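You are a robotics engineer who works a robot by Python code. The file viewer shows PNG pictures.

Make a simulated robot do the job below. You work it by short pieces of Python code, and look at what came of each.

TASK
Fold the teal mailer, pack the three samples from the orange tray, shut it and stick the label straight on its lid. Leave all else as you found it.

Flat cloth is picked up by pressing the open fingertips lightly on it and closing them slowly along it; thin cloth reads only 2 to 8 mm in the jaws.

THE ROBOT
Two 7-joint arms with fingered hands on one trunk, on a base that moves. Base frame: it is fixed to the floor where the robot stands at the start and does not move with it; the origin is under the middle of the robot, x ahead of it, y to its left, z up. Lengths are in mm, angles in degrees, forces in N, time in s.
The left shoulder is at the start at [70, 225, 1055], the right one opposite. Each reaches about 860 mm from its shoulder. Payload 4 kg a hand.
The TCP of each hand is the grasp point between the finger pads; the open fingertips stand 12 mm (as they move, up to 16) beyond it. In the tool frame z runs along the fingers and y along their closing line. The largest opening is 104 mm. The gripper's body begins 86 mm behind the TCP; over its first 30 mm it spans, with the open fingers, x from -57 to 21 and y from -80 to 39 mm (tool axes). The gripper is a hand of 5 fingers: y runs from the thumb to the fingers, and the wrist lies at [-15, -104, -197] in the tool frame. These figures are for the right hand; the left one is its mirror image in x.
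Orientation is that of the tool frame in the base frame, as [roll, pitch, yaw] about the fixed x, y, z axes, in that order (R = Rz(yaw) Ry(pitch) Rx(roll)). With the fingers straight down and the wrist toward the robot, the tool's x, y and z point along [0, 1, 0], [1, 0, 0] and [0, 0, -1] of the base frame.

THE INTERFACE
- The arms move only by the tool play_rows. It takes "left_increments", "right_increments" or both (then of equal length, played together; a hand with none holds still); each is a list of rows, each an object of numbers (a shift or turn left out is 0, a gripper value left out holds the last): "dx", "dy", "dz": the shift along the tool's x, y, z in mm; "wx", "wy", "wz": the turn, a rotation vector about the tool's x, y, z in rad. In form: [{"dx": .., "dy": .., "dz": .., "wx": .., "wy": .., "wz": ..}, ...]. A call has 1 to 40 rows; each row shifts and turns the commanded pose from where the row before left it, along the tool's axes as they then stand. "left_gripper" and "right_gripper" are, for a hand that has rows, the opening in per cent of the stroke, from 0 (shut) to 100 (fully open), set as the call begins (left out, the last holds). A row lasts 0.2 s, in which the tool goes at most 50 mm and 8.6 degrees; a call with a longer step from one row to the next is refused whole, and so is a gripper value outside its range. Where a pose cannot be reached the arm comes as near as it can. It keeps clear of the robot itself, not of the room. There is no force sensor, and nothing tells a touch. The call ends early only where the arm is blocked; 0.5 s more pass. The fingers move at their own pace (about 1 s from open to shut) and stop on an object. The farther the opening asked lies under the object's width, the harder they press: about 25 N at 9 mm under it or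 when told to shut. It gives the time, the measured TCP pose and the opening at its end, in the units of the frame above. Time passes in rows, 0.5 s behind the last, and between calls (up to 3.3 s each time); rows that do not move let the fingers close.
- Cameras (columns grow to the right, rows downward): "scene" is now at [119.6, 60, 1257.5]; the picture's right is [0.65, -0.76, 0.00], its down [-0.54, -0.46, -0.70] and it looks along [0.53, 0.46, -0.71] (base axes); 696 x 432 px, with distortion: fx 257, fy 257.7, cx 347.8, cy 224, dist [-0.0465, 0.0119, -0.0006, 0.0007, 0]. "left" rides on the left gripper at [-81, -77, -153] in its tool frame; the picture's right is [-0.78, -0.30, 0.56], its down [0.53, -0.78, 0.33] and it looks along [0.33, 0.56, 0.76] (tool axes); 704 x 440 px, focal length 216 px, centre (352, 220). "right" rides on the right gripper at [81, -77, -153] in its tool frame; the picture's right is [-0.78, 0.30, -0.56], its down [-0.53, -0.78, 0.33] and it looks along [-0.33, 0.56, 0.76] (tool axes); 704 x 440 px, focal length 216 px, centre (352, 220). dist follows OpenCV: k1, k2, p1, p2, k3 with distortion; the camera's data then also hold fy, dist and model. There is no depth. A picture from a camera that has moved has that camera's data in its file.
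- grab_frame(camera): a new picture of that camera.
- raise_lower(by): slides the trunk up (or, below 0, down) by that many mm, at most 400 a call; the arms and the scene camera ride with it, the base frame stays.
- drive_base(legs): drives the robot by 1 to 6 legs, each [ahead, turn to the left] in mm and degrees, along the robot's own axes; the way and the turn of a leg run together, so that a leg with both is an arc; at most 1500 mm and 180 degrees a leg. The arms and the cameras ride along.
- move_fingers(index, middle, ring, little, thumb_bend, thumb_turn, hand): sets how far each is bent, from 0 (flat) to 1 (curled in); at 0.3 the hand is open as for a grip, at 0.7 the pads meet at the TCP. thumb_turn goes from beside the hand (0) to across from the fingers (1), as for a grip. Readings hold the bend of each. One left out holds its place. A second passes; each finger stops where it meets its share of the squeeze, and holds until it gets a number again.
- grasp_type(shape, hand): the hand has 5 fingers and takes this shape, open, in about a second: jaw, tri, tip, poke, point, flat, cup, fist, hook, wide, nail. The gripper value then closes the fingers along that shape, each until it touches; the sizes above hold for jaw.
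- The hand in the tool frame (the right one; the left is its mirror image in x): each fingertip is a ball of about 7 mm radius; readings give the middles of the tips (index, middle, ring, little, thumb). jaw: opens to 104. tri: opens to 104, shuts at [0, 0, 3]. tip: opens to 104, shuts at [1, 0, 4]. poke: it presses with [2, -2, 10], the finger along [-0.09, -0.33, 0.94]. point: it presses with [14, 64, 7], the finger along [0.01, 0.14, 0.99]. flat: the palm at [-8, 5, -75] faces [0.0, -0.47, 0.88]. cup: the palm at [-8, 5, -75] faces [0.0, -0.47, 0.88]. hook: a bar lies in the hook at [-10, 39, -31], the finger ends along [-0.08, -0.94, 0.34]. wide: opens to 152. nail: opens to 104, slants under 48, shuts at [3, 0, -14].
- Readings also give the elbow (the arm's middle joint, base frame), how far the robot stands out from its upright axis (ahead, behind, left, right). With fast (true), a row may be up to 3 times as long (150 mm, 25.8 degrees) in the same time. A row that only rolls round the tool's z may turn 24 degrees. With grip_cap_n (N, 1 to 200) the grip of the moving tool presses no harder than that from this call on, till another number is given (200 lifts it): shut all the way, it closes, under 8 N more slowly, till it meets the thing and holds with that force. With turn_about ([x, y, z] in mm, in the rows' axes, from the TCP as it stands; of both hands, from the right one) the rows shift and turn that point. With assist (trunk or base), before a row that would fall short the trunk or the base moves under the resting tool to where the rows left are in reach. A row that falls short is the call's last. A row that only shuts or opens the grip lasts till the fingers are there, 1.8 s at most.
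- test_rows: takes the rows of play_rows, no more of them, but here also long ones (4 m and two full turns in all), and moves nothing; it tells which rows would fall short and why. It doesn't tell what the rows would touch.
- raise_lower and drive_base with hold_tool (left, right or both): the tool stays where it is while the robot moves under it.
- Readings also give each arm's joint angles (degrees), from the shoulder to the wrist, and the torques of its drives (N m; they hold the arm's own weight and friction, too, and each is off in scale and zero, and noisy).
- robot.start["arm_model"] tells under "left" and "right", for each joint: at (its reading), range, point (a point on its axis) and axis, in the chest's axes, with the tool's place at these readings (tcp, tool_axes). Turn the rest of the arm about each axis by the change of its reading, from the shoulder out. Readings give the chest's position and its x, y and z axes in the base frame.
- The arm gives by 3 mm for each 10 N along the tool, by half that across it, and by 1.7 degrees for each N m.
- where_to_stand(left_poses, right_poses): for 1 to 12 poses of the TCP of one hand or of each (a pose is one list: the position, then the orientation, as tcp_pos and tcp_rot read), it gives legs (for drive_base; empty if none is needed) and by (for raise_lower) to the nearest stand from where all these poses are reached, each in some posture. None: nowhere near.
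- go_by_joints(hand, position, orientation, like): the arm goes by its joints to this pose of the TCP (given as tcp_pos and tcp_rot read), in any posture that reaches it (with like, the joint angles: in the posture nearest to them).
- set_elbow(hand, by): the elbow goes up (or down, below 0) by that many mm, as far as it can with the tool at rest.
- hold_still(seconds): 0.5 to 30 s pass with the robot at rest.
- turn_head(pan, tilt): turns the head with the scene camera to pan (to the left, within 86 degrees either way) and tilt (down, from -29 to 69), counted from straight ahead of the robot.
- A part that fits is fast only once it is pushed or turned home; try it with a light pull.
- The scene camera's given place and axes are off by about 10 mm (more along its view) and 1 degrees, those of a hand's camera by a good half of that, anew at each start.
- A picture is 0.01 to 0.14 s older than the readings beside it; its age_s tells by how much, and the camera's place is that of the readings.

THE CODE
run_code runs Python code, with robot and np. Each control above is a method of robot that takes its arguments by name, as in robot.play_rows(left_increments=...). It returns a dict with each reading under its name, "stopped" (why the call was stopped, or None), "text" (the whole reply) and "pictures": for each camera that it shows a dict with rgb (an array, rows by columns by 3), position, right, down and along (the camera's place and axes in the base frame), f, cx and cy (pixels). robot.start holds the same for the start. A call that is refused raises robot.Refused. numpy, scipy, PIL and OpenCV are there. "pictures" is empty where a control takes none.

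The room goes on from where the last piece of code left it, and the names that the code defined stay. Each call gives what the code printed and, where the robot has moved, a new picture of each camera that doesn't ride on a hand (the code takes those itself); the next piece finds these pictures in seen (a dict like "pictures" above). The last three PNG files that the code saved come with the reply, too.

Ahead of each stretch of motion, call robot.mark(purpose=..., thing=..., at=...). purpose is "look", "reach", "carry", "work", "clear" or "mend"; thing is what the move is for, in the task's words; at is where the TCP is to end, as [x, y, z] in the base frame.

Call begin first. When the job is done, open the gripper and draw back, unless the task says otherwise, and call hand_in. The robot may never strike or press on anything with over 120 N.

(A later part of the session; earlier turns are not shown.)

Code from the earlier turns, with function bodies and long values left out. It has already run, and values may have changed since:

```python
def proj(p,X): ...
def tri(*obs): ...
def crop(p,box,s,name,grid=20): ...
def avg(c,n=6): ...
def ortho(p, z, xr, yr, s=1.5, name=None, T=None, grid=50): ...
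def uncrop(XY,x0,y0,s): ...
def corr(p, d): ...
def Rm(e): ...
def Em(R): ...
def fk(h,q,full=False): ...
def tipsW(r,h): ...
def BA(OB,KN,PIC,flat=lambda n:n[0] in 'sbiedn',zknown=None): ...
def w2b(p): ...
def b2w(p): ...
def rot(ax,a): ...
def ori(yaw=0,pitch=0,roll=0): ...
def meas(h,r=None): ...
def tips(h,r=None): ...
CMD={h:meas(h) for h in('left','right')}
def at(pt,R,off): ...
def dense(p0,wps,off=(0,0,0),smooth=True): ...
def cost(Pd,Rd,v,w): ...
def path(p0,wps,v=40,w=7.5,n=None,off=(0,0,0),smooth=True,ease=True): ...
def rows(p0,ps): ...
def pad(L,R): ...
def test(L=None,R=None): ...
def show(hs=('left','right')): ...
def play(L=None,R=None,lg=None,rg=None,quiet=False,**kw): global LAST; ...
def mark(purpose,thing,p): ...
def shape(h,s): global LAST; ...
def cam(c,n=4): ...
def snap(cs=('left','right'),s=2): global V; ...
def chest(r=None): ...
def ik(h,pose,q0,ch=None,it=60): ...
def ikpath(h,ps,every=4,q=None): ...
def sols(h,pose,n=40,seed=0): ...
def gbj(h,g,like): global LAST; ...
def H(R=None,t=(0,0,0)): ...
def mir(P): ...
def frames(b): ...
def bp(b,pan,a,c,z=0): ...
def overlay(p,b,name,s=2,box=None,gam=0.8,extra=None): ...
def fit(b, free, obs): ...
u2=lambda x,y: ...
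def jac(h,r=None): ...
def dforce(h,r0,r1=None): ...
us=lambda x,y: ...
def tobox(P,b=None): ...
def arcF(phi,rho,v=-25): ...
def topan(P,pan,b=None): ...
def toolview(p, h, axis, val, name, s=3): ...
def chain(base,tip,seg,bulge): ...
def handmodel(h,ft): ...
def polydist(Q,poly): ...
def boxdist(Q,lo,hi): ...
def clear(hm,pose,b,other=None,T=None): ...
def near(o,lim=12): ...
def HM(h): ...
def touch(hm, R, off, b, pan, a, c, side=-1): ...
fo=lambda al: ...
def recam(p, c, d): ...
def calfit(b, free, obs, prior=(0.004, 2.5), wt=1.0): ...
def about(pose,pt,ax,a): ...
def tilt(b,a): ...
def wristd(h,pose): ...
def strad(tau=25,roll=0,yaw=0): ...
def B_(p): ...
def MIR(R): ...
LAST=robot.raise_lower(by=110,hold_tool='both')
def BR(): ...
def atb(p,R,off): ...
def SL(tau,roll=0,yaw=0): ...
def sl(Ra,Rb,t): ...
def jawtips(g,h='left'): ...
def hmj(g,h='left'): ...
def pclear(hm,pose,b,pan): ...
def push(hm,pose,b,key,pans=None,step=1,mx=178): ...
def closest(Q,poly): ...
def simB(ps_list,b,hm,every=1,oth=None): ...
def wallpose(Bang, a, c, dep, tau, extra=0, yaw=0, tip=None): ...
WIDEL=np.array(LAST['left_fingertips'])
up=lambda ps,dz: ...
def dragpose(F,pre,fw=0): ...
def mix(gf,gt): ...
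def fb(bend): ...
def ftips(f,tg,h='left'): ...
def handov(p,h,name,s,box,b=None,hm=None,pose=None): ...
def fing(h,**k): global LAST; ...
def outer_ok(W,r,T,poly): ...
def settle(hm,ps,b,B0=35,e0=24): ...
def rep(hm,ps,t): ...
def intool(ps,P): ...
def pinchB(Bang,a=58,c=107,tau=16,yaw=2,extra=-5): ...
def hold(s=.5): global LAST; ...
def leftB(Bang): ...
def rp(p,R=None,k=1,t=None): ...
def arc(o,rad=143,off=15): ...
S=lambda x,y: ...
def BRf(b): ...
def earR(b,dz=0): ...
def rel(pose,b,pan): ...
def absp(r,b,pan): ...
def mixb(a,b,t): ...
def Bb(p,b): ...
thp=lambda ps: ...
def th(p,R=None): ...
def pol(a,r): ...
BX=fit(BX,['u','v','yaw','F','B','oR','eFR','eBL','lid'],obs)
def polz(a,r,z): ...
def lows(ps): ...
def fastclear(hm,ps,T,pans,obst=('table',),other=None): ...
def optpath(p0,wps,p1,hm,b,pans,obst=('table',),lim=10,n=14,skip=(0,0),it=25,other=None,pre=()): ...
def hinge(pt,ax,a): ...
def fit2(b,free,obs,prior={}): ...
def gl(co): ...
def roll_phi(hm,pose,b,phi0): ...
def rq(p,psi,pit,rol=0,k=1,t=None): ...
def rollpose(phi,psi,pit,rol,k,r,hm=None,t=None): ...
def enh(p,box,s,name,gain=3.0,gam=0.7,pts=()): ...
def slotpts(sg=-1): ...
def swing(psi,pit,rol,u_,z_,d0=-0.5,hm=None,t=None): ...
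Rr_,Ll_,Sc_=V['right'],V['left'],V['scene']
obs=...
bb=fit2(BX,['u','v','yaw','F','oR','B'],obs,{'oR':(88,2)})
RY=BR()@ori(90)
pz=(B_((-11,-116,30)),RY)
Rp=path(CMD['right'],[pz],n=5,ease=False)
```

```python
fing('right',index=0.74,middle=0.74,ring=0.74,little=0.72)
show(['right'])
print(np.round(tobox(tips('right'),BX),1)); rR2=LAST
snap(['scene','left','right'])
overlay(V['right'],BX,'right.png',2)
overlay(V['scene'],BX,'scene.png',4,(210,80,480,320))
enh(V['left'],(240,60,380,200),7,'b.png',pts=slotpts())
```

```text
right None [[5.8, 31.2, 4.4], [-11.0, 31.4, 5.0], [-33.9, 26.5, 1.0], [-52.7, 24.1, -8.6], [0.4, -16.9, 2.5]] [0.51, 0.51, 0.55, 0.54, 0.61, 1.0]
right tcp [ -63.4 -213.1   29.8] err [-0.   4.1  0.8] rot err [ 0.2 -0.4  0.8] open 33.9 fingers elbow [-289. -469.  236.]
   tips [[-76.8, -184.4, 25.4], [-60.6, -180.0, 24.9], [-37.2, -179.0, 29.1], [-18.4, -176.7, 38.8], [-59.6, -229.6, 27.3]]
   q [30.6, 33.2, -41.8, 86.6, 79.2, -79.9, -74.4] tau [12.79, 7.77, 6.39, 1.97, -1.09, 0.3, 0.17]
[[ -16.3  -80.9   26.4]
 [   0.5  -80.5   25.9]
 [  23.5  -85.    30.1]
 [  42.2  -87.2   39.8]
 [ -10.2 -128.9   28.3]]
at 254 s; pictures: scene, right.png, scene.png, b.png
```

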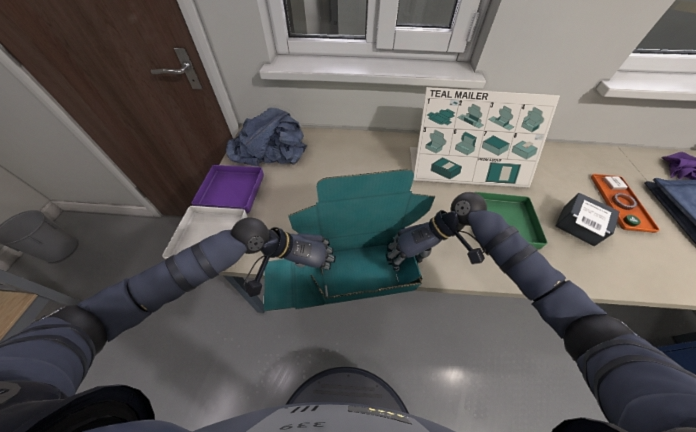

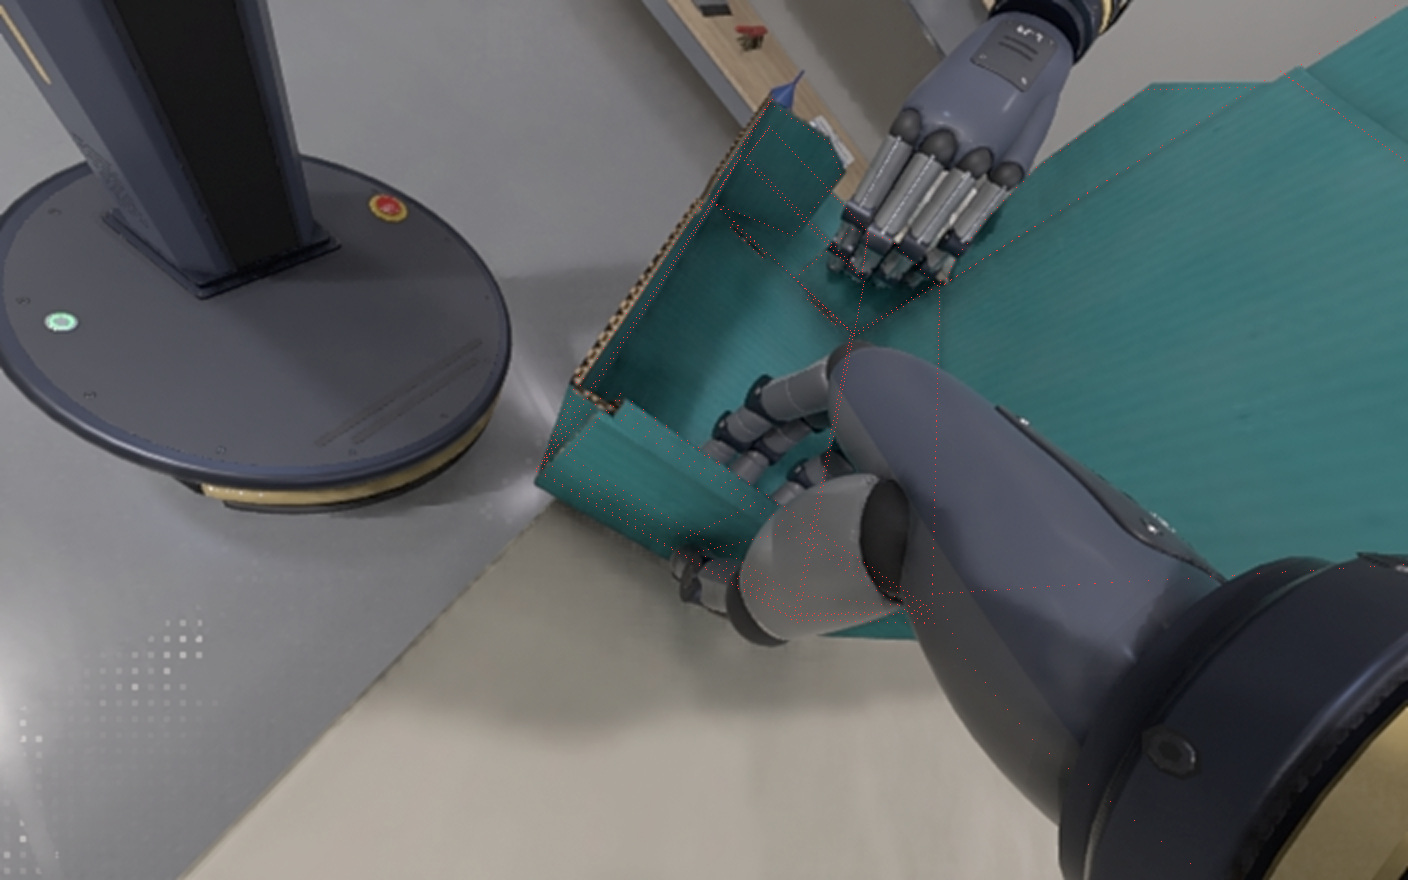

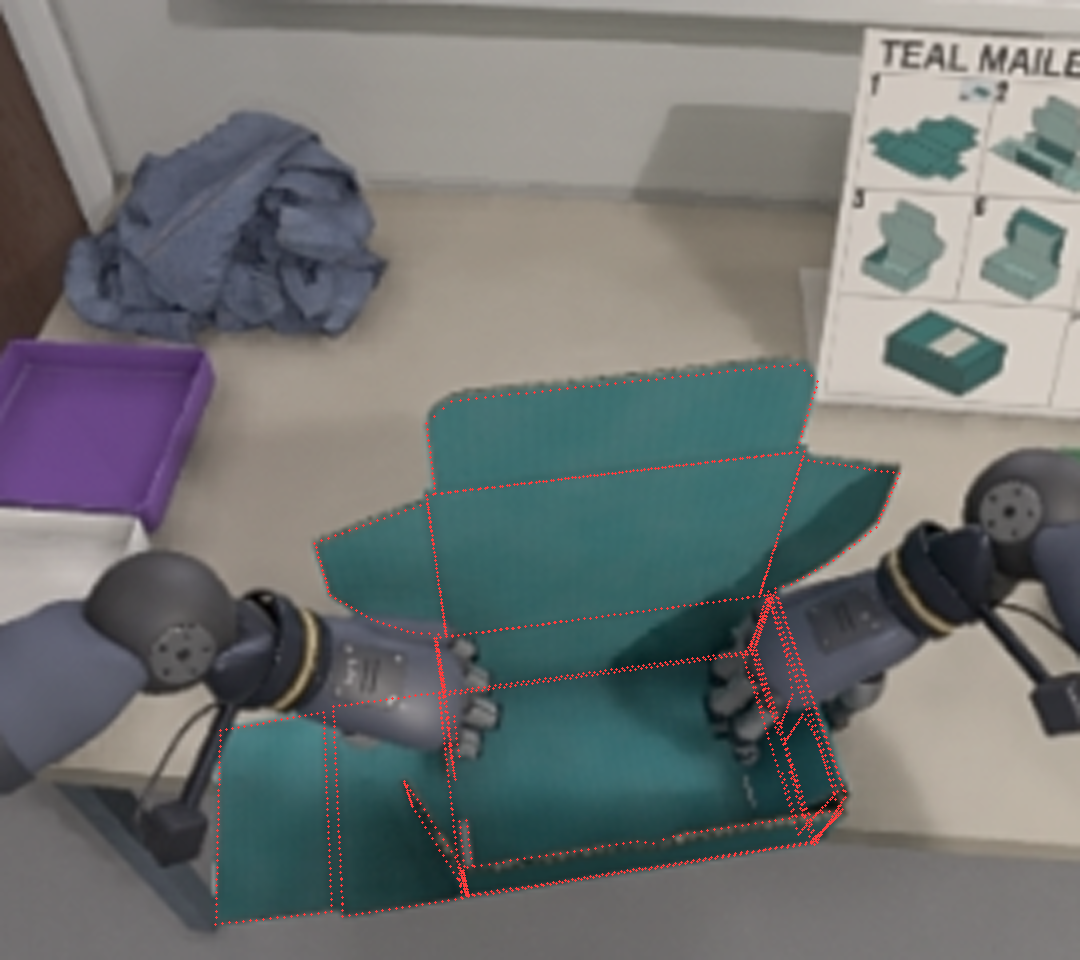

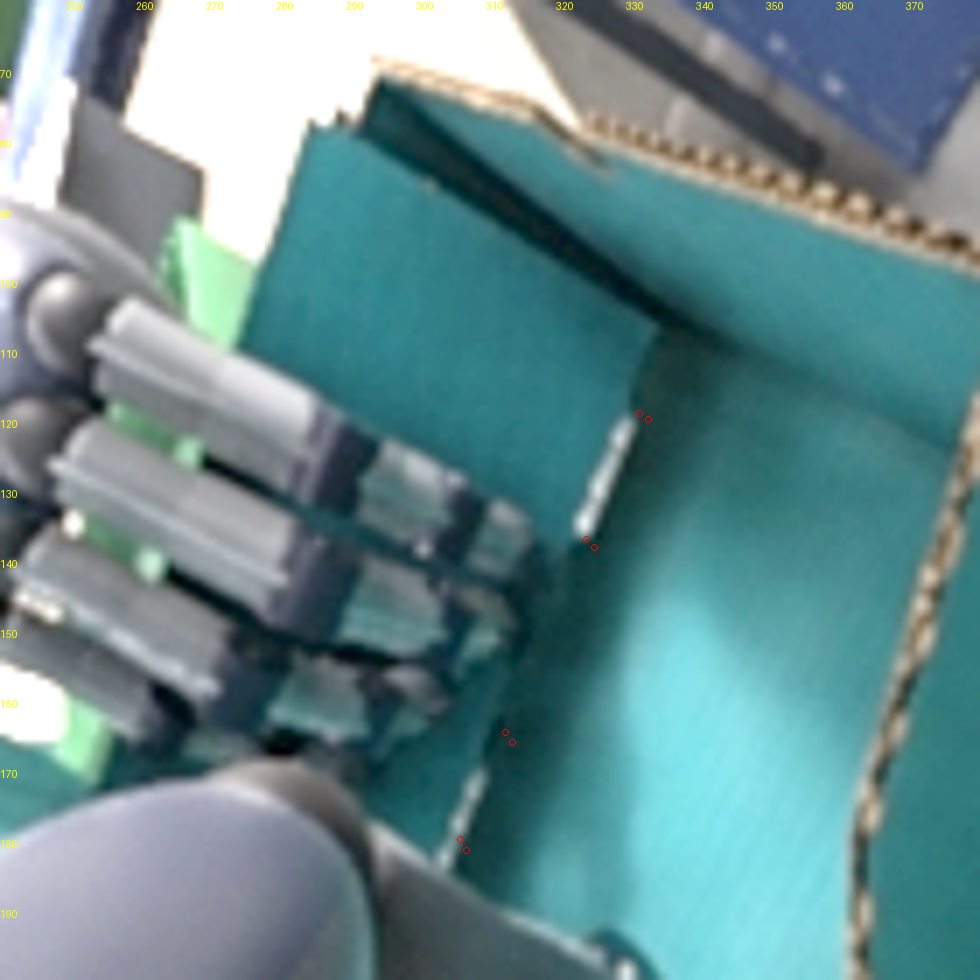

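```python
print(np.round(tobox(tips('left'),BX),1)); print(np.round(WIDEL,1))
CMD['left']=(CMD['left'][0]+np.array([4,1.5,-0.8]),CMD['left'][1])
mL=meas('left'); Lu=(mL[0],CMD['left'][1])
bo=dict(BX); bo.update(B=82,F=82,eBL=88,sR=76,iR=77)
tw=np.array([[-6,72,-3],[11,72,-2],[28,72.5,-6],[43,69,-25],[0,-73,-4.]]); hw=handmodel('left',tw)
t25_=np.array([[-6.4,27.1,3.8],[11,27.2,4.1],[27.3,26.5,0.1],[42.8,28.6,-13.3],[0.4,-27.9,3.0]]); h25_=handmodel('left',t25_)
def lq(p,psi,pit,rol=0,k=1,t=None):
    t=tw if t is None else t
    R=BR()@ori(psi,pit,rol); return (B_(p)-R@t[k],R)
l0=(Lu[0]-Lu[1][:,1]*(-10),Lu[1])   # recentre: pinch sits 10 mm toward the fingers
l0=(Lu[0]+Lu[1][:,1]*9,Lu[1])
l1=(l0[0]-l0[1][:,2]*62,l0[1])
PA=[Lu,l0]+path(l0,[l1],v=25,ease=False)
for p in PA: print(np.round(tobox((p[1]@t25_.T).T+p[0],BX)).astype(int).tolist(),near(clear(h25_,p,bo),10))
l3=lq((44,117,100),0,7)
l2=(B_((-15,108,108)),sl(l1[1],l3[1],0.5))
PB=path(l1,[l2,l3],v=30,w=8)
for p in PB: print(np.round(tobox((p[1]@tw.T).T+p[0],BX)).astype(int)[[1,4]].tolist(),near(clear(hw,p,bo),15))
test(L=PA+PB)
```

```text
[[ 17.8 111.5  32.6]
 [ 32.8 110.4  39.5]
 [ 47.5 110.3  48.2]
 [ 58.3 104.6  64.8]
 [ 23.4 123.8  40.7]]
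[[ -5.8  83.4 -15.2]
 [ 10.9  83.9 -12.9]
 [ 27.8  84.  -17.3]
 [ 44.8  74.5 -35.2]
 [  0.5 -83.5 -14.7]]
[[14, 104, 33], [30, 100, 38], [44, 96, 47], [54, 91, 65], [36, 155, 36]] {'eBL': (6.4, 'indexT')}
[[12, 96, 33], [28, 91, 38], [42, 87, 47], [51, 82, 65], [33, 147, 36]] {}
[[6, 98, 53], [22, 93, 58], [35, 89, 67], [45, 84, 84], [27, 149, 56]] {}
[[-1, 99, 72], [15, 95, 78], [29, 91, 86], [39, 86, 104], [21, 150, 75]] {}
[[-7, 101, 92], [9, 96, 97], [23, 93, 106], [33, 88, 124], [15, 152, 95]] {}
[[-2, 51, 106], [18, 195, 102]] {}
[[4, 48, 111], [5, 193, 103]] {}
[[10, 46, 114], [-8, 190, 104]] {}
[[17, 46, 117], [-20, 186, 104]] {}
[[22, 47, 119], [-32, 181, 103]] {}
[[28, 50, 121], [-44, 175, 103]] {}
[[33, 55, 122], [-55, 169, 102]] {}
[[38, 61, 122], [-64, 162, 101]] {}
[[42, 68, 121], [-73, 155, 100]] {}
[[44, 76, 119], [-81, 147, 98]] {}
[[46, 85, 116], [-88, 138, 95]] {}
[[47, 94, 113], [-93, 129, 92]] {'F': (14.2, 'thumbT')}
[[46, 103, 108], [-97, 119, 89]] {'F': (9.9, 'thumbT'), 'eFL': (11.8, 'thumbT')}
[[45, 113, 102], [-100, 110, 86]] {'F': (8.7, 'thumbT'), 'eFL': (11.6, 'thumbT')}
[[44, 117, 100], [-100, 106, 84]] {'F': (8.2, 'thumbT'), 'eFL': (12.7, 'thumbT')}
20 rows: every row is in reach
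left fingertips at the last pose, as now bent (base frame): [[473.0, 336.0, 872.0], [462.0, 349.0, 872.0], [450.0, 361.0, 875.0], [443.0, 375.0, 887.0], [459.0, 333.0, 876.0]]
at 254 s; pictures: scene
```

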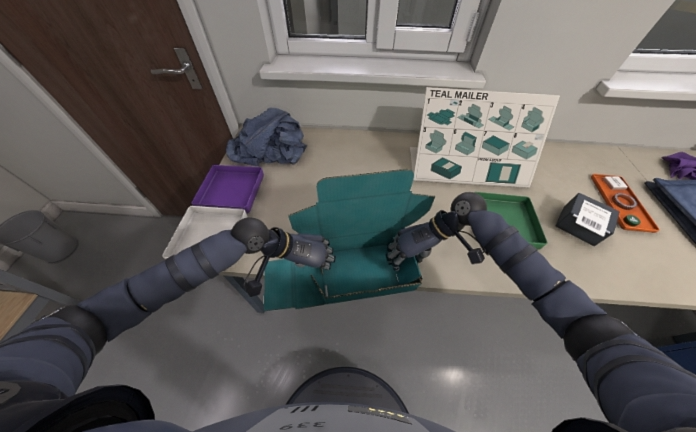

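```python
l1=(Lu[0]-Lu[1][:,2]*52,Lu[1])
l3=lq((44,117,99),0,6)
l2=(B_((-15,112,102)),sl(l1[1],l3[1],0.45))
PB=[Lu]+path(Lu,[l1,l2,l3],v=30,w=8)
ok=True
for p in PB:
    c_=near(clear(hw,p,bo),10); print(np.round(tobox((p[1]@tw.T).T+p[0],BX)).astype(int)[[1,4]].tolist(),c_)
    if any(v_[0]<3 for v_ in c_.values()): ok=False
if ok:
    mark('reach','teal mailer, front wall and back left ear',l3[0])
    play(L=PB,lg=86,quiet=True); show()
    tw=np.array(LAST['left_fingertips']); hw=handmodel('left',tw); print(tw); print(np.round(tobox(tips('left'),BX),1)); print(np.round(tobox(tips('right'),BX),1))
    BX.update(bo)
    snap(['scene','left','right'])
    overlay(V['left'],BX,'left.png',2);overlay(V['right'],BX,'right.png',2);overlay(V['scene'],BX,'scene.png',4,(210,80,480,320))
```

```text
[[16, 57, 44], [47, 199, 43]] {}
[[11, 59, 60], [42, 201, 59]] {}
[[3, 61, 87], [34, 203, 86]] {}
[[3, 61, 98], [20, 205, 94]] {}
[[8, 59, 103], [6, 204, 96]] {}
[[13, 56, 108], [-8, 200, 97]] {}
[[17, 54, 111], [-22, 193, 98]] {}
[[22, 53, 113], [-35, 186, 98]] {}
[[27, 54, 115], [-47, 178, 97]] {}
[[32, 58, 115], [-57, 172, 97]] {}
[[37, 64, 115], [-67, 164, 96]] {}
[[40, 71, 115], [-76, 156, 95]] {}
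[[43, 78, 113], [-83, 148, 94]] {}
[[45, 86, 111], [-90, 139, 92]] {}
[[45, 95, 109], [-95, 129, 91]] {}
[[45, 104, 105], [-98, 119, 89]] {}
[[45, 113, 101], [-100, 110, 87]] {'F': (9.9, 'thumbT')}
[[44, 117, 99], [-100, 106, 86]] {'F': (9.4, 'thumbT')}
left tcp [-132.2   -4.6   85.8] err [-0.7  0.7 -2.7] rot err [ 0.2 -0.3  0.5] open 130.4 wide elbow [-443.  191.  143.]
   tips [[-61.4, 6.9, 98.7], [-65.2, 23.4, 98.8], [-69.2, 39.5, 101.6], [-82.4, 51.4, 118.7], [-203.4, -22.3, 83.3]]
   q [0.5, 10.3, -46.2, 125.4, -29.6, -94.2, 52.3] tau [5.71, -2.34, 0.72, 4.44, -0.85, 0.72, 0.01]
right tcp [ -60.  -216.6   29.6] err [3.4 0.6 0.6] rot err [-0.3 -0.2  0.2] open 32.0 fingers elbow [-287. -471.  233.]
   tips [[-71.5, -194.4, 24.7], [-55.6, -188.9, 24.4], [-30.7, -193.0, 32.7], [-19.8, -196.7, 40.9], [-56.2, -239.8, 26.3]]
   q [30.6, 33.4, -41.6, 86.8, 78.9, -79.9, -74.0] tau [10.36, 3.82, 4.33, 3.33, 0.27, 0.27, 0.09]
[[ -6.1  72.5  -5. ]
 [ 10.8  72.8  -5. ]
 [ 27.4  73.2  -7.8]
 [ 42.2  65.2 -25.8]
 [  0.2 -73.2  -5.6]]
[[  43.7  101.4   99.7]
 [  43.8  118.3   99.8]
 [  43.8  134.9  102.6]
 [  33.7  149.6  119.7]
 [-101.2  106.4   84.3]]
[[ -13.5  -91.9   25.7]
 [   3.2  -90.3   25.4]
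 [  26.5 -100.1   33.7]
 [  36.2 -106.3   41.9]
 [  -9.3 -139.6   27.3]]
at 259 s; pictures: scene, left.png, right.png, scene.png
```

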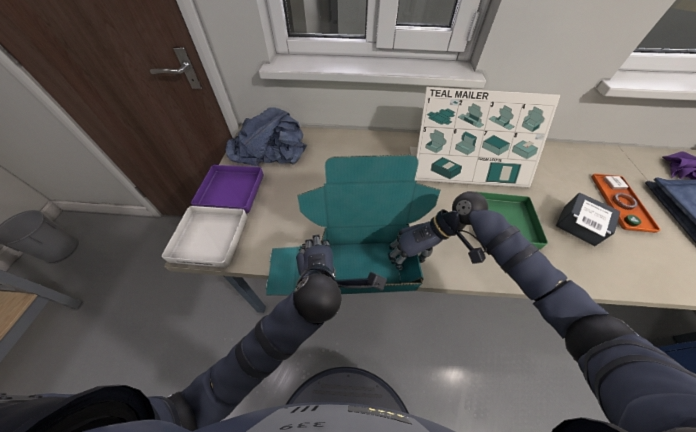

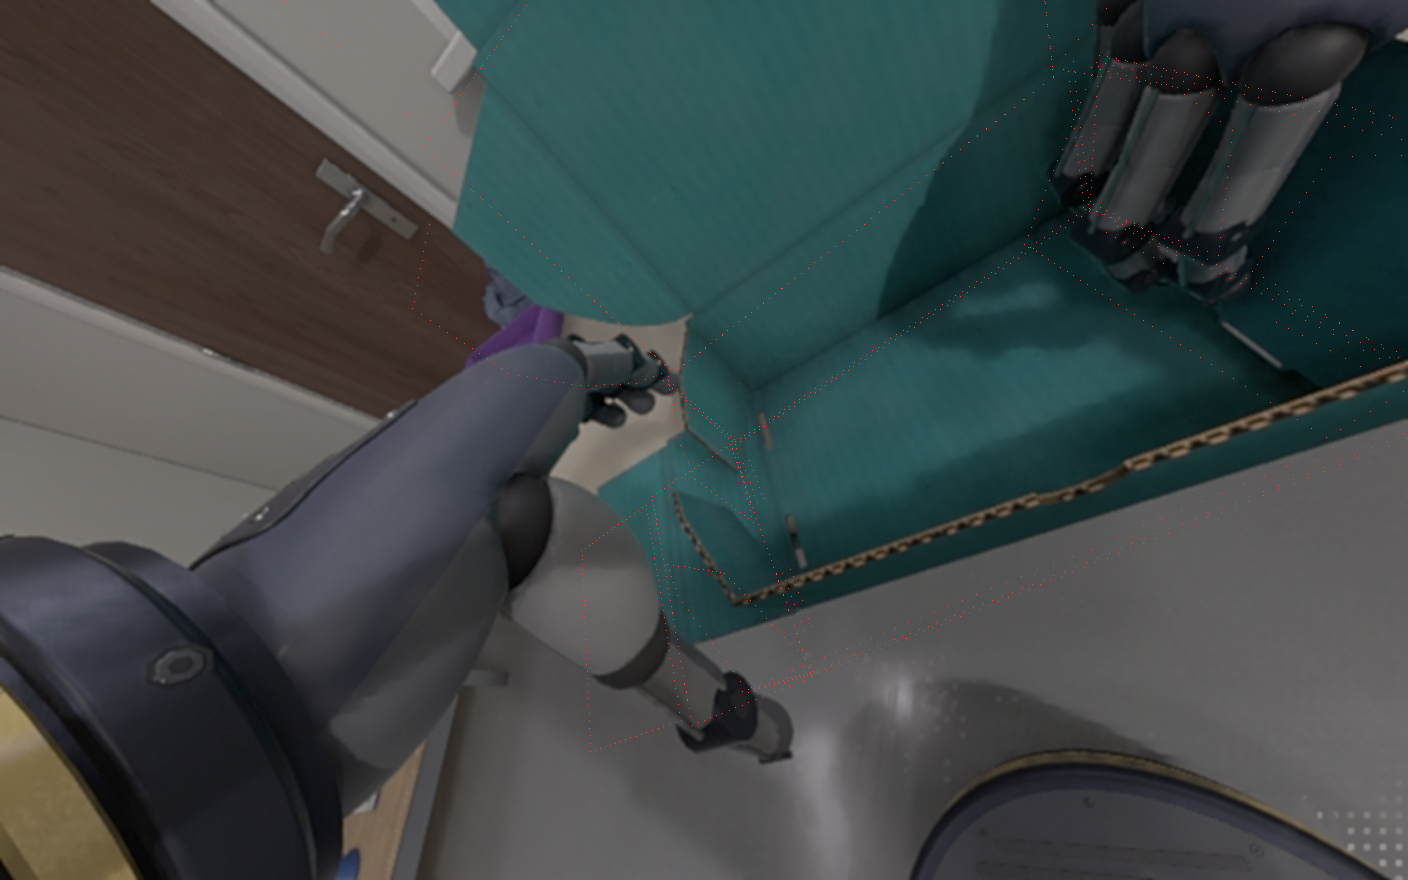

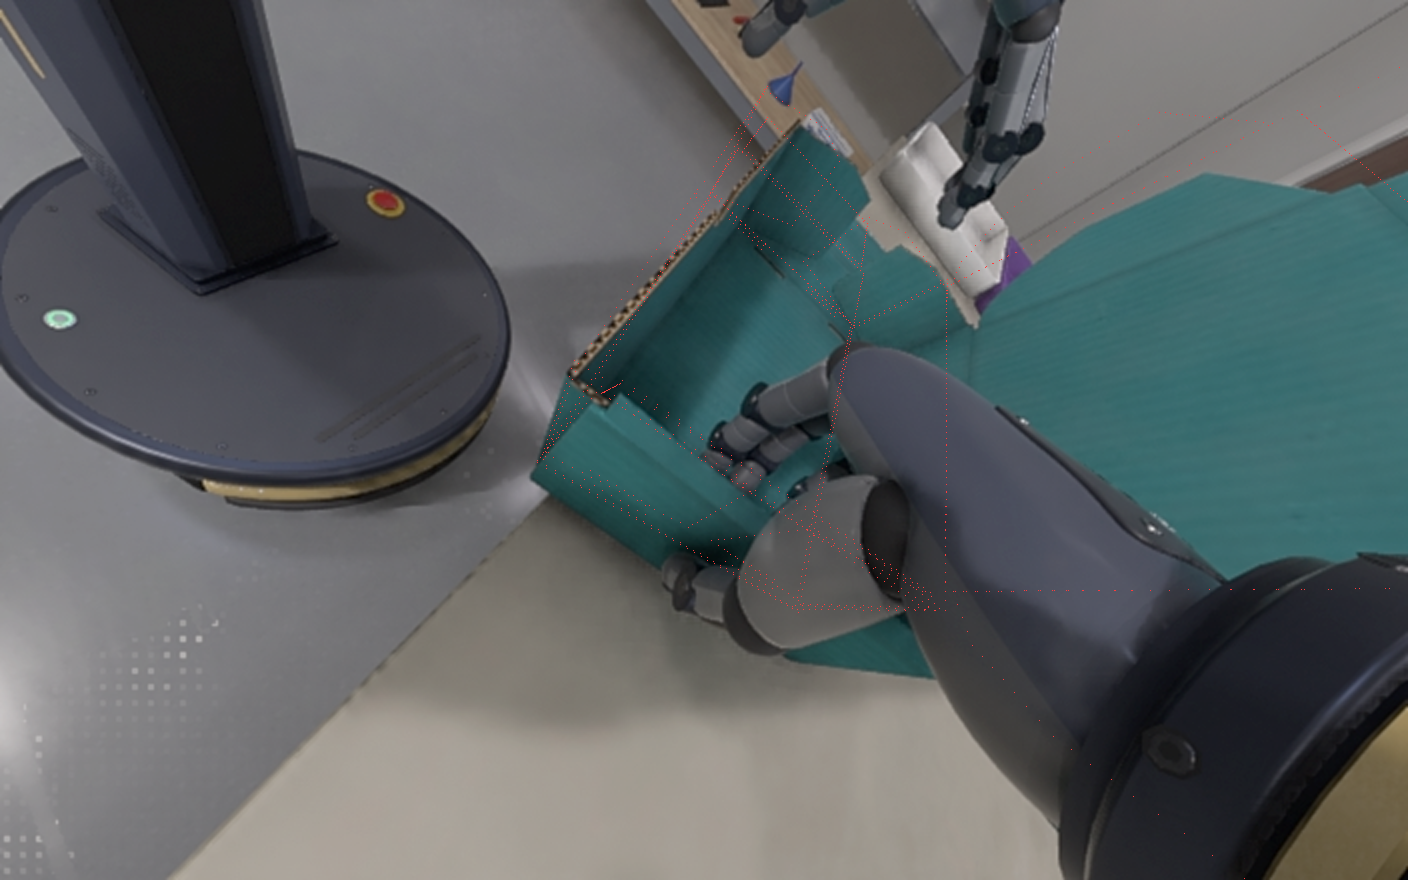

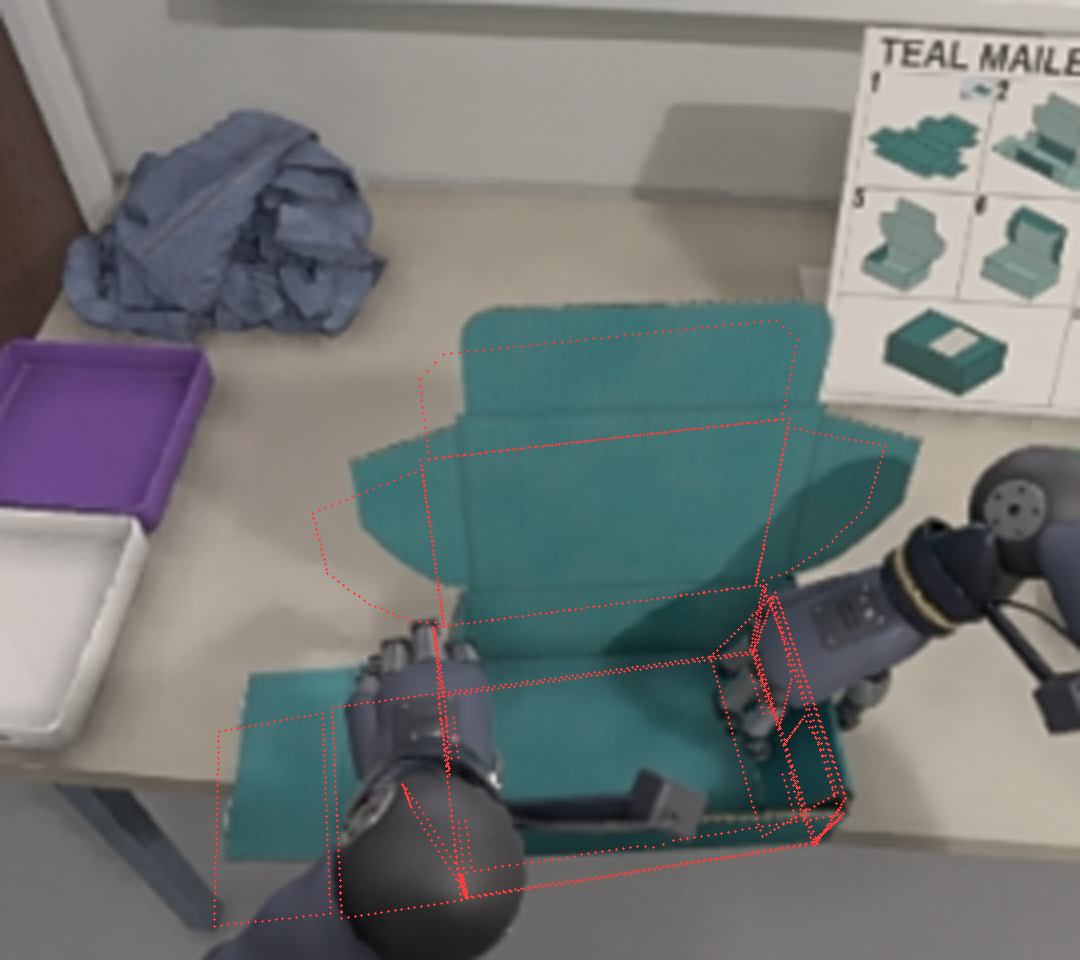

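```python
Rr_,Ll_,Sc_=V['right'],V['left'],V['scene']
obs=[(Rr_,'F',-152,117,-1.5,u2(801,120)),(Rr_,'F',-152,-117,-1.5,u2(570,373)),(Rr_,'oR',-77,-120,-3,u2(531,477)),(Rr_,'oR',-77,-197,-3,u2(592,403)),(Rr_,'dL',271,176,0,u2(1205,173)),(Rr_,'B',153,117,0,u2(975,327)),(Rr_,'eBL',134,188,0,u2(885,252)),(Rr_,'eBL',147,166,0,u2(935,265)),
(Ll_,'F',-152,117,-1.5,u2(737,602)),(Ll_,'B',153,117,0,u2(690,316)),(Ll_,'eBL',134,188,-1.5,u2(687,429)),(Ll_,'eBL',80,188,-1.5,u2(738,470)),(Ll_,'dL',271,176,0,u2(453,231)),(Ll_,'base',76.5,117,0,u2(751,391)),(Ll_,'eFL',-134,188,-1.5,u2(675,492)),(Ll_,'iL',70,278,0,u2(598,491)),
(Sc_,'dL',271,176,0,S(351,461)),(Sc_,'dR',271,-176,0,S(921,438)),(Sc_,'iL',-70,278,0,S(226,858)),(Sc_,'iL',70,278,0,S(250,674)),(Sc_,'lid',302,-109,0,S(820,401)),(Sc_,'lid',302,109,0,S(459,414)),(Sc_,'F',-152,-117,-1.5,S(848,815))]
obs=[o for o in obs if not(o[0] is Rr_ and o[1]=='eBL')]
b_=dict(BX); b_.update(yaw=5,u=-60,v=-110)
bb=fit2(b_,['u','v','yaw','F','oR','B','eBL','eFL','lid'],obs,{'oR':(88,2),'lid':(1.4,1)})
BX.update(bb)
print(np.round(tobox(tips('left'),BX),1)); print(np.round(tobox(tips('right'),BX),1))
overlay(V['left'],BX,'left.png',2);overlay(V['right'],BX,'right.png',2);overlay(V['scene'],BX,'scene.png',4,(210,80,480,320))
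```

```text
{'u': -61.5, 'v': -113.0, 'yaw': 6.7, 'F': 81.7, 'oR': 89.6, 'B': 80.9, 'eBL': 77.1, 'eFL': 66.9, 'lid': 2.4} res [3.8 0.8 0.5 2.  5.  2.1 3.3 4.9 0.7 2.5 3.  2.  1.6 1.4 1.6 2.7 2.1 1.9
 3.5 1.6 0.7]
[[  14.1  119.1   99.7]
 [  12.2  135.9   99.8]
 [  10.2  152.3  102.6]
 [  -1.6  165.7  119.7]
 [-130.4  106.7   84.3]]
[[ -19.4  -79.7   25.7]
 [  -3.   -76.    25.4]
 [  21.3  -83.    33.7]
 [  31.7  -88.    41.9]
 [  -9.5 -126.5   27.3]]
at 259 s; pictures: left.png, right.png, scene.png
```

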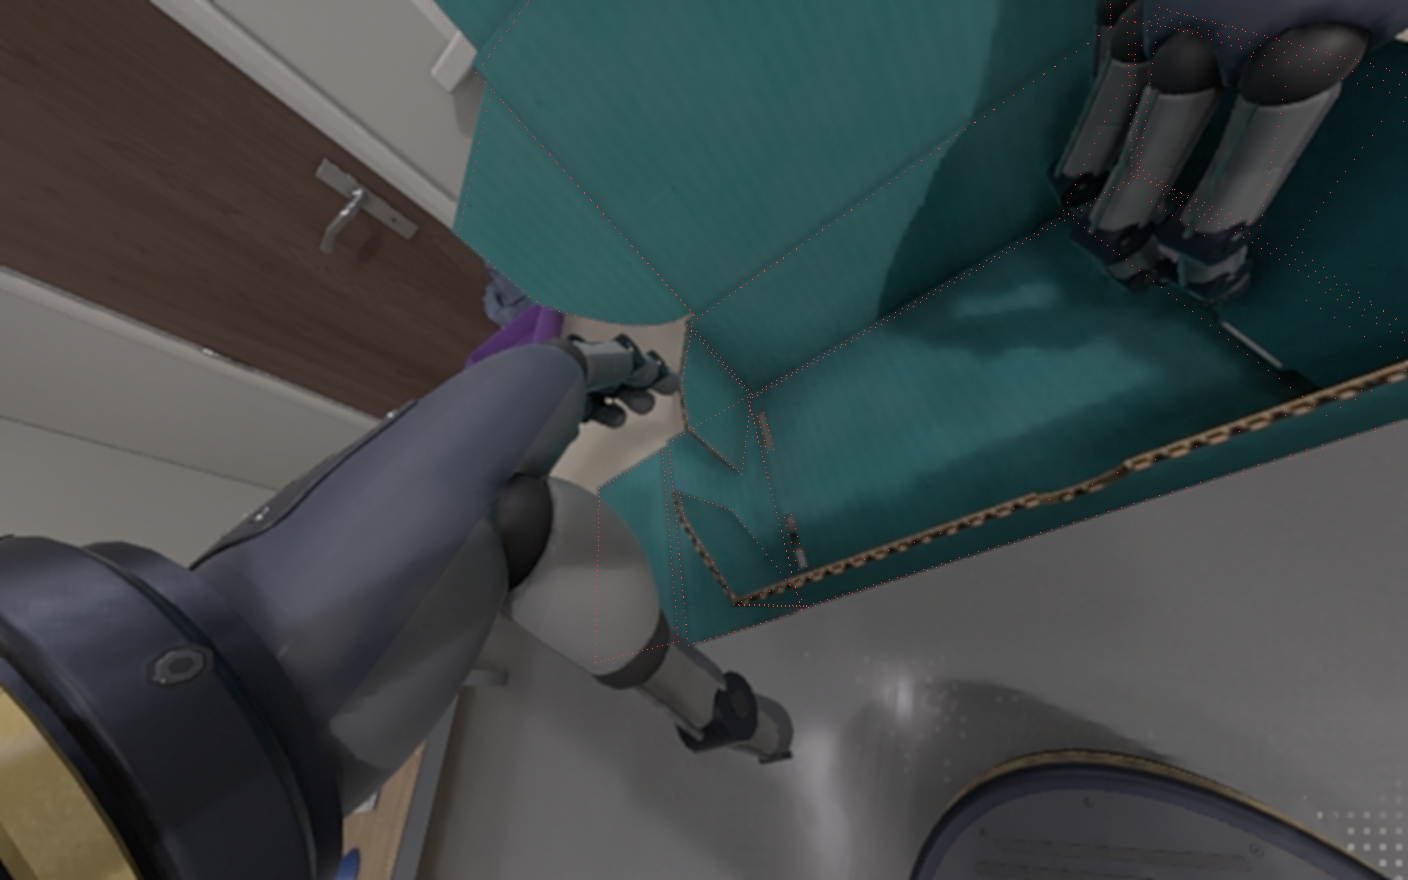

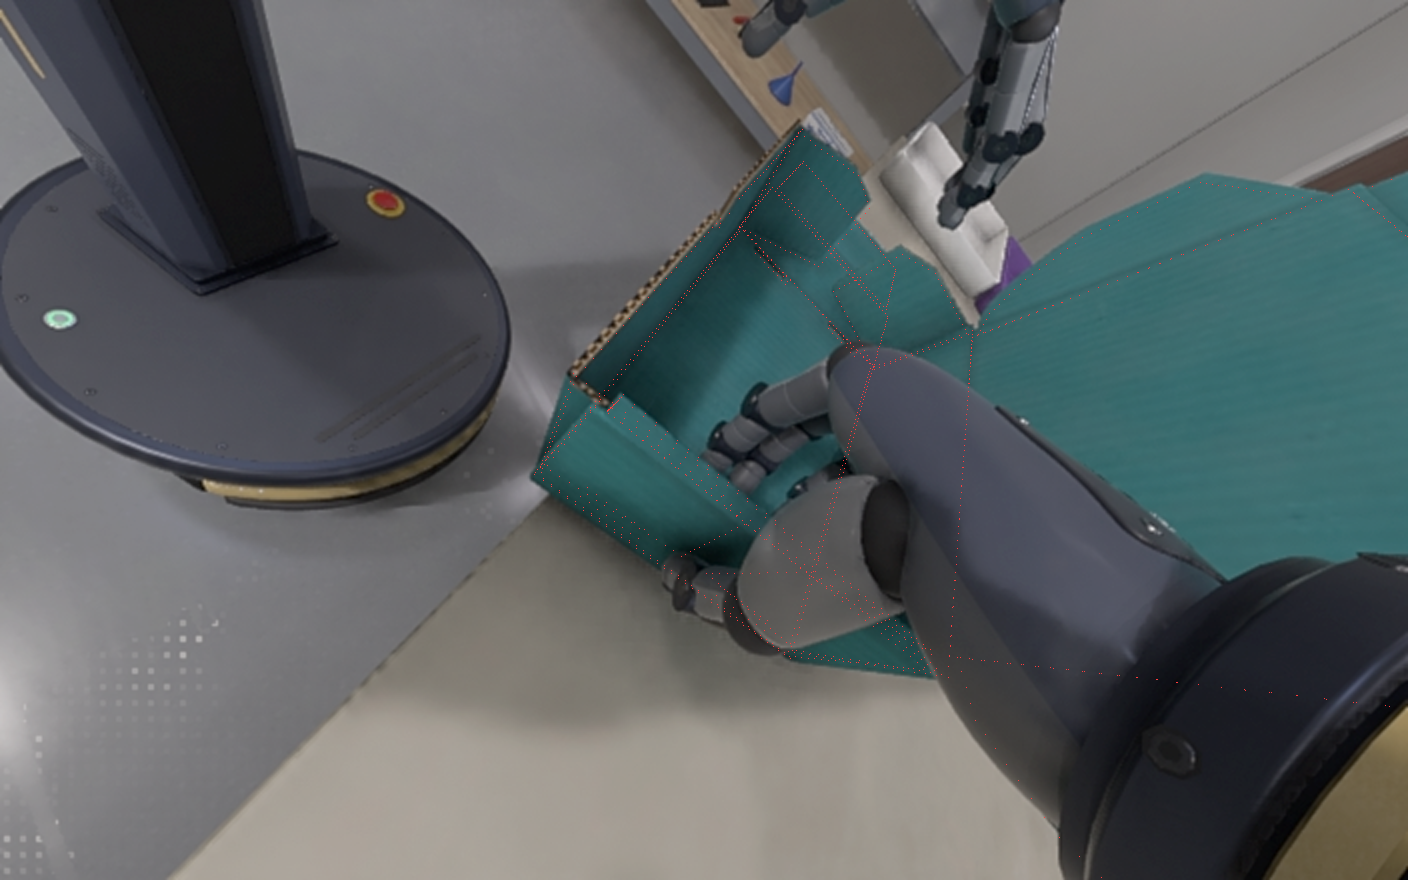

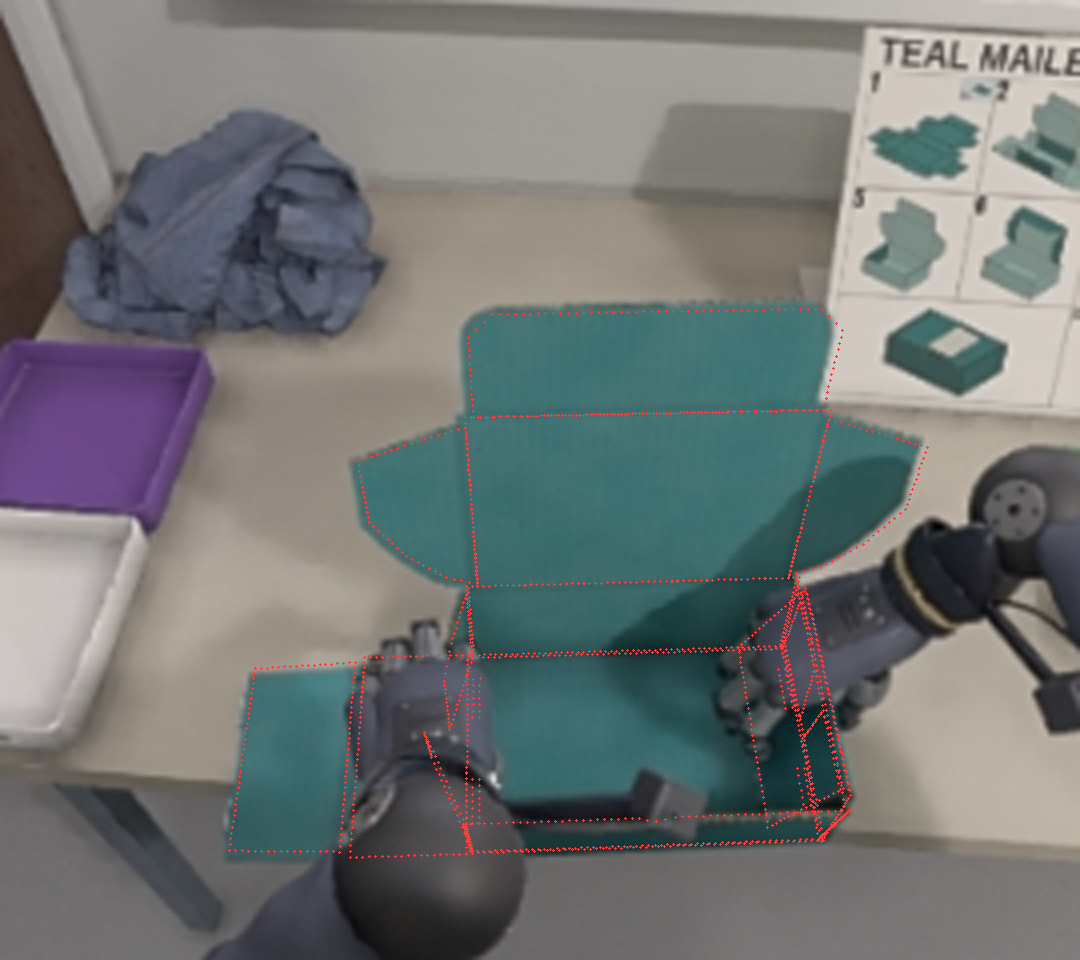

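```python
pts=[(t_,'red') for t_ in tips('left')]+[(bp(BX,'eBL',a_,c_,-1.5),'blue') for a_,c_ in [(150,117),(149,133),(148,150),(147,166),(134,188),(80,188)]]
enh(V['left'],(280,140,400,260),8,'a.png',gain=1.8,pts=pts)
enh(V['right'],(410,70,530,190),8,'b.png',gain=1.5,pts=pts)
```

```text
at 259 s; pictures: a.png, b.png
```

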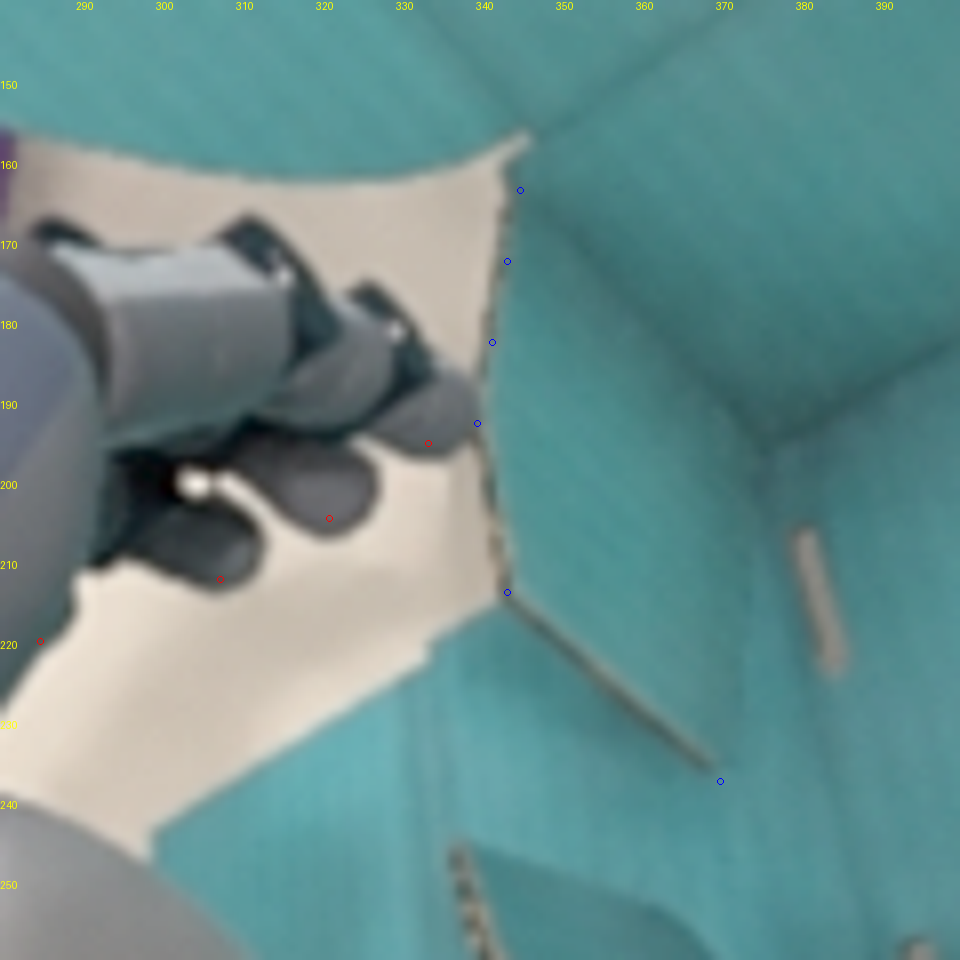

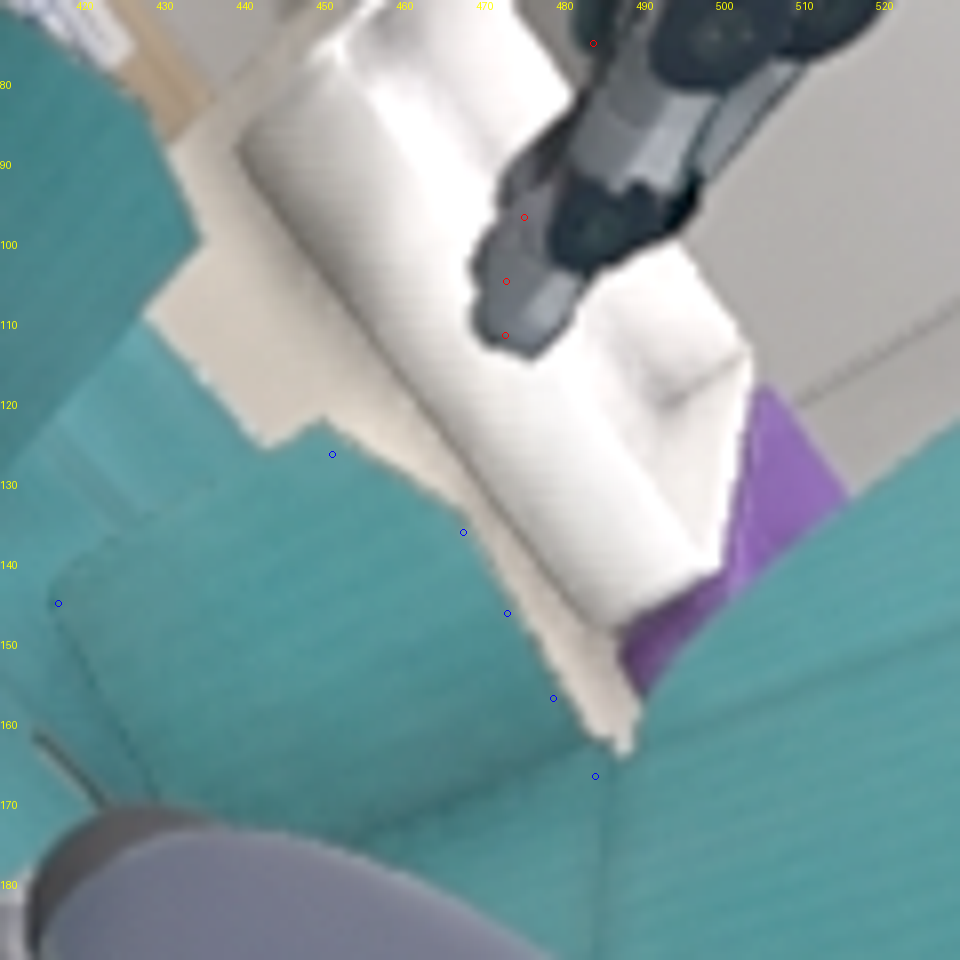

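```python
print(LAST['right_fingertips'],LAST['right_bend'],np.round(tobox(meas('right')[0],BX),1))
CMD['left']=meas('left')
tw2=np.array([[-6,77.3,-9],[10.8,77.5,-8.3],[27.5,78,-11.6],[43,69.5,-30],[0.3,-78,-9.3]]); hw2=handmodel('left',tw2)
E0=tobox(bp(BX,'eBL',147.4,160,-1.5),BX); print('E0',E0)
bc=dict(BX); bc['B']=90; E1=tobox(bp(bc,'eBL',147.4,160,-1.5),BX); print('E1',E1)
la=lq(E0+[0,0,20],4,5,t=tw2); lb=lq(E0+[0,0,6],4,8.5,t=tw2)
PL=path(CMD['left'],[la,lb],v=14,w=4)
for p in PL: print(np.round(tobox((p[1]@tw2.T).T+p[0],BX)).astype(int).tolist(),near(clear(hw2,p,BX),10))
```

```text
[[5.9, 24.3, 4.8], [-10.8, 25.9, 5.1], [-34.1, 15.9, -3.1], [-43.8, 9.7, -11.3], [1.9, -23.4, 3.4]] [0.56, 0.55, 0.64, 0.68, 0.58, 1.0] [ -10.6 -103.1   30.6]
E0 [ 46.32622253 126.59975499  75.1367918 ]
E1 [ 34.58526865 126.59975499  69.4       ]
[[26, 118, 104], [24, 134, 103], [22, 151, 106], [10, 165, 124], [-128, 105, 88]] {}
[[38, 114, 101], [37, 130, 101], [35, 147, 104], [23, 161, 122], [-116, 105, 86]] {}
[[47, 110, 95], [46, 127, 94], [45, 143, 98], [34, 158, 115], [-107, 105, 81]] {}
[[47, 110, 86], [47, 127, 85], [45, 143, 88], [33, 158, 106], [-107, 105, 65]] {'eBL': (1.5, 'middleT')}
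[[47, 110, 82], [46, 127, 81], [45, 143, 84], [33, 158, 101], [-107, 105, 59]] {'eBL': (-2.5, 'middleT')}
at 259 s; pictures: none, as the robot has not moved
```

```python
mark('reach','teal mailer, front wall and back left ear',lb[0])
fing('right',index=0.53,middle=0.515,ring=0.5,little=0.5)
RY=BR()@ori(90)
pr=(CMD['right'][0]+CMD['right'][1]@np.array([2,-23.4,3.4])-RY@np.array([2,-23.4,3.4]),RY)
PL1=path(CMD['left'],[la],n=4)
play(L=PL1,R=path(CMD['right'],[pr],n=4),lg=92,quiet=True); show()
tw2=np.array(LAST['left_fingertips']); hw2=handmodel('left',tw2); print(tw2); print(LAST['right_fingertips'])
snap(['scene','left','right'])
pts=[(t_,'red') for t_ in tips('left')]+[(bp(BX,'eBL',a_,c_,-1.5),'blue') for a_,c_ in [(150,117),(149,133),(148,150),(147,166),(134,188),(80,188)]]
enh(V['left'],(280,140,400,260),8,'a.png',gain=1.8,pts=pts)
overlay(V['right'],BX,'right.png',2);overlay(V['scene'],BX,'scene.png',4,(210,80,480,320))
```

```text
right None [[7.0, 23.3, 5.2], [-10.5, 32.3, 3.3], [-37.3, 34.0, -3.2], [-46.1, 31.9, -10.3], [1.3, -27.6, 3.7]] [0.58, 0.51, 0.5, 0.51, 0.57, 1.0]
left tcp [-104.    -7.8   79.9] err [-0.6 -1.1  0.8] rot err [ 0.  -0.2 -0.1] open 140.4 wide elbow [-411.  207.  147.]
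   tips [[-29.9, 0.4, 95.3], [-31.9, 17.3, 93.9], [-35.3, 32.4, 99.4], [-44.3, 47.7, 118.0], [-181.3, -22.6, 81.8]]
   q [6.8, 12.6, -46.0, 121.3, -21.1, -92.6, 52.5] tau [8.11, -2.83, 1.42, 4.01, -0.67, 0.83, -0.1]
right tcp [ -59.5 -216.9   29.5] err [1.1 0.1 0.5] rot err [-0.1 -0.  -0.1] open 34.2 fingers elbow [-298. -475.  232.]
   tips [[-68.9, -197.1, 26.5], [-52.8, -183.6, 26.1], [-26.4, -178.8, 32.6], [-17.4, -179.9, 39.7], [-55.7, -244.7, 25.1]]
   q [28.4, 34.4, -40.1, 89.3, 77.0, -76.3, -67.4] tau [11.52, 4.74, 5.54, 4.28, 0.5, 0.5, 0.07]
[[ -5.6  75.5  -8.6]
 [ 11.3  76.5  -7.1]
 [ 26.8  76.4 -12.6]
 [ 43.5  72.1 -31.7]
 [ -0.4 -78.2  -9. ]]
[[7.0, 20.8, 3.0], [-10.5, 32.3, 3.3], [-37.3, 34.0, -3.2], [-46.1, 31.9, -10.3], [-0.6, -28.0, 4.4]]
at 262 s; pictures: scene, a.png, right.png, scene.png
```

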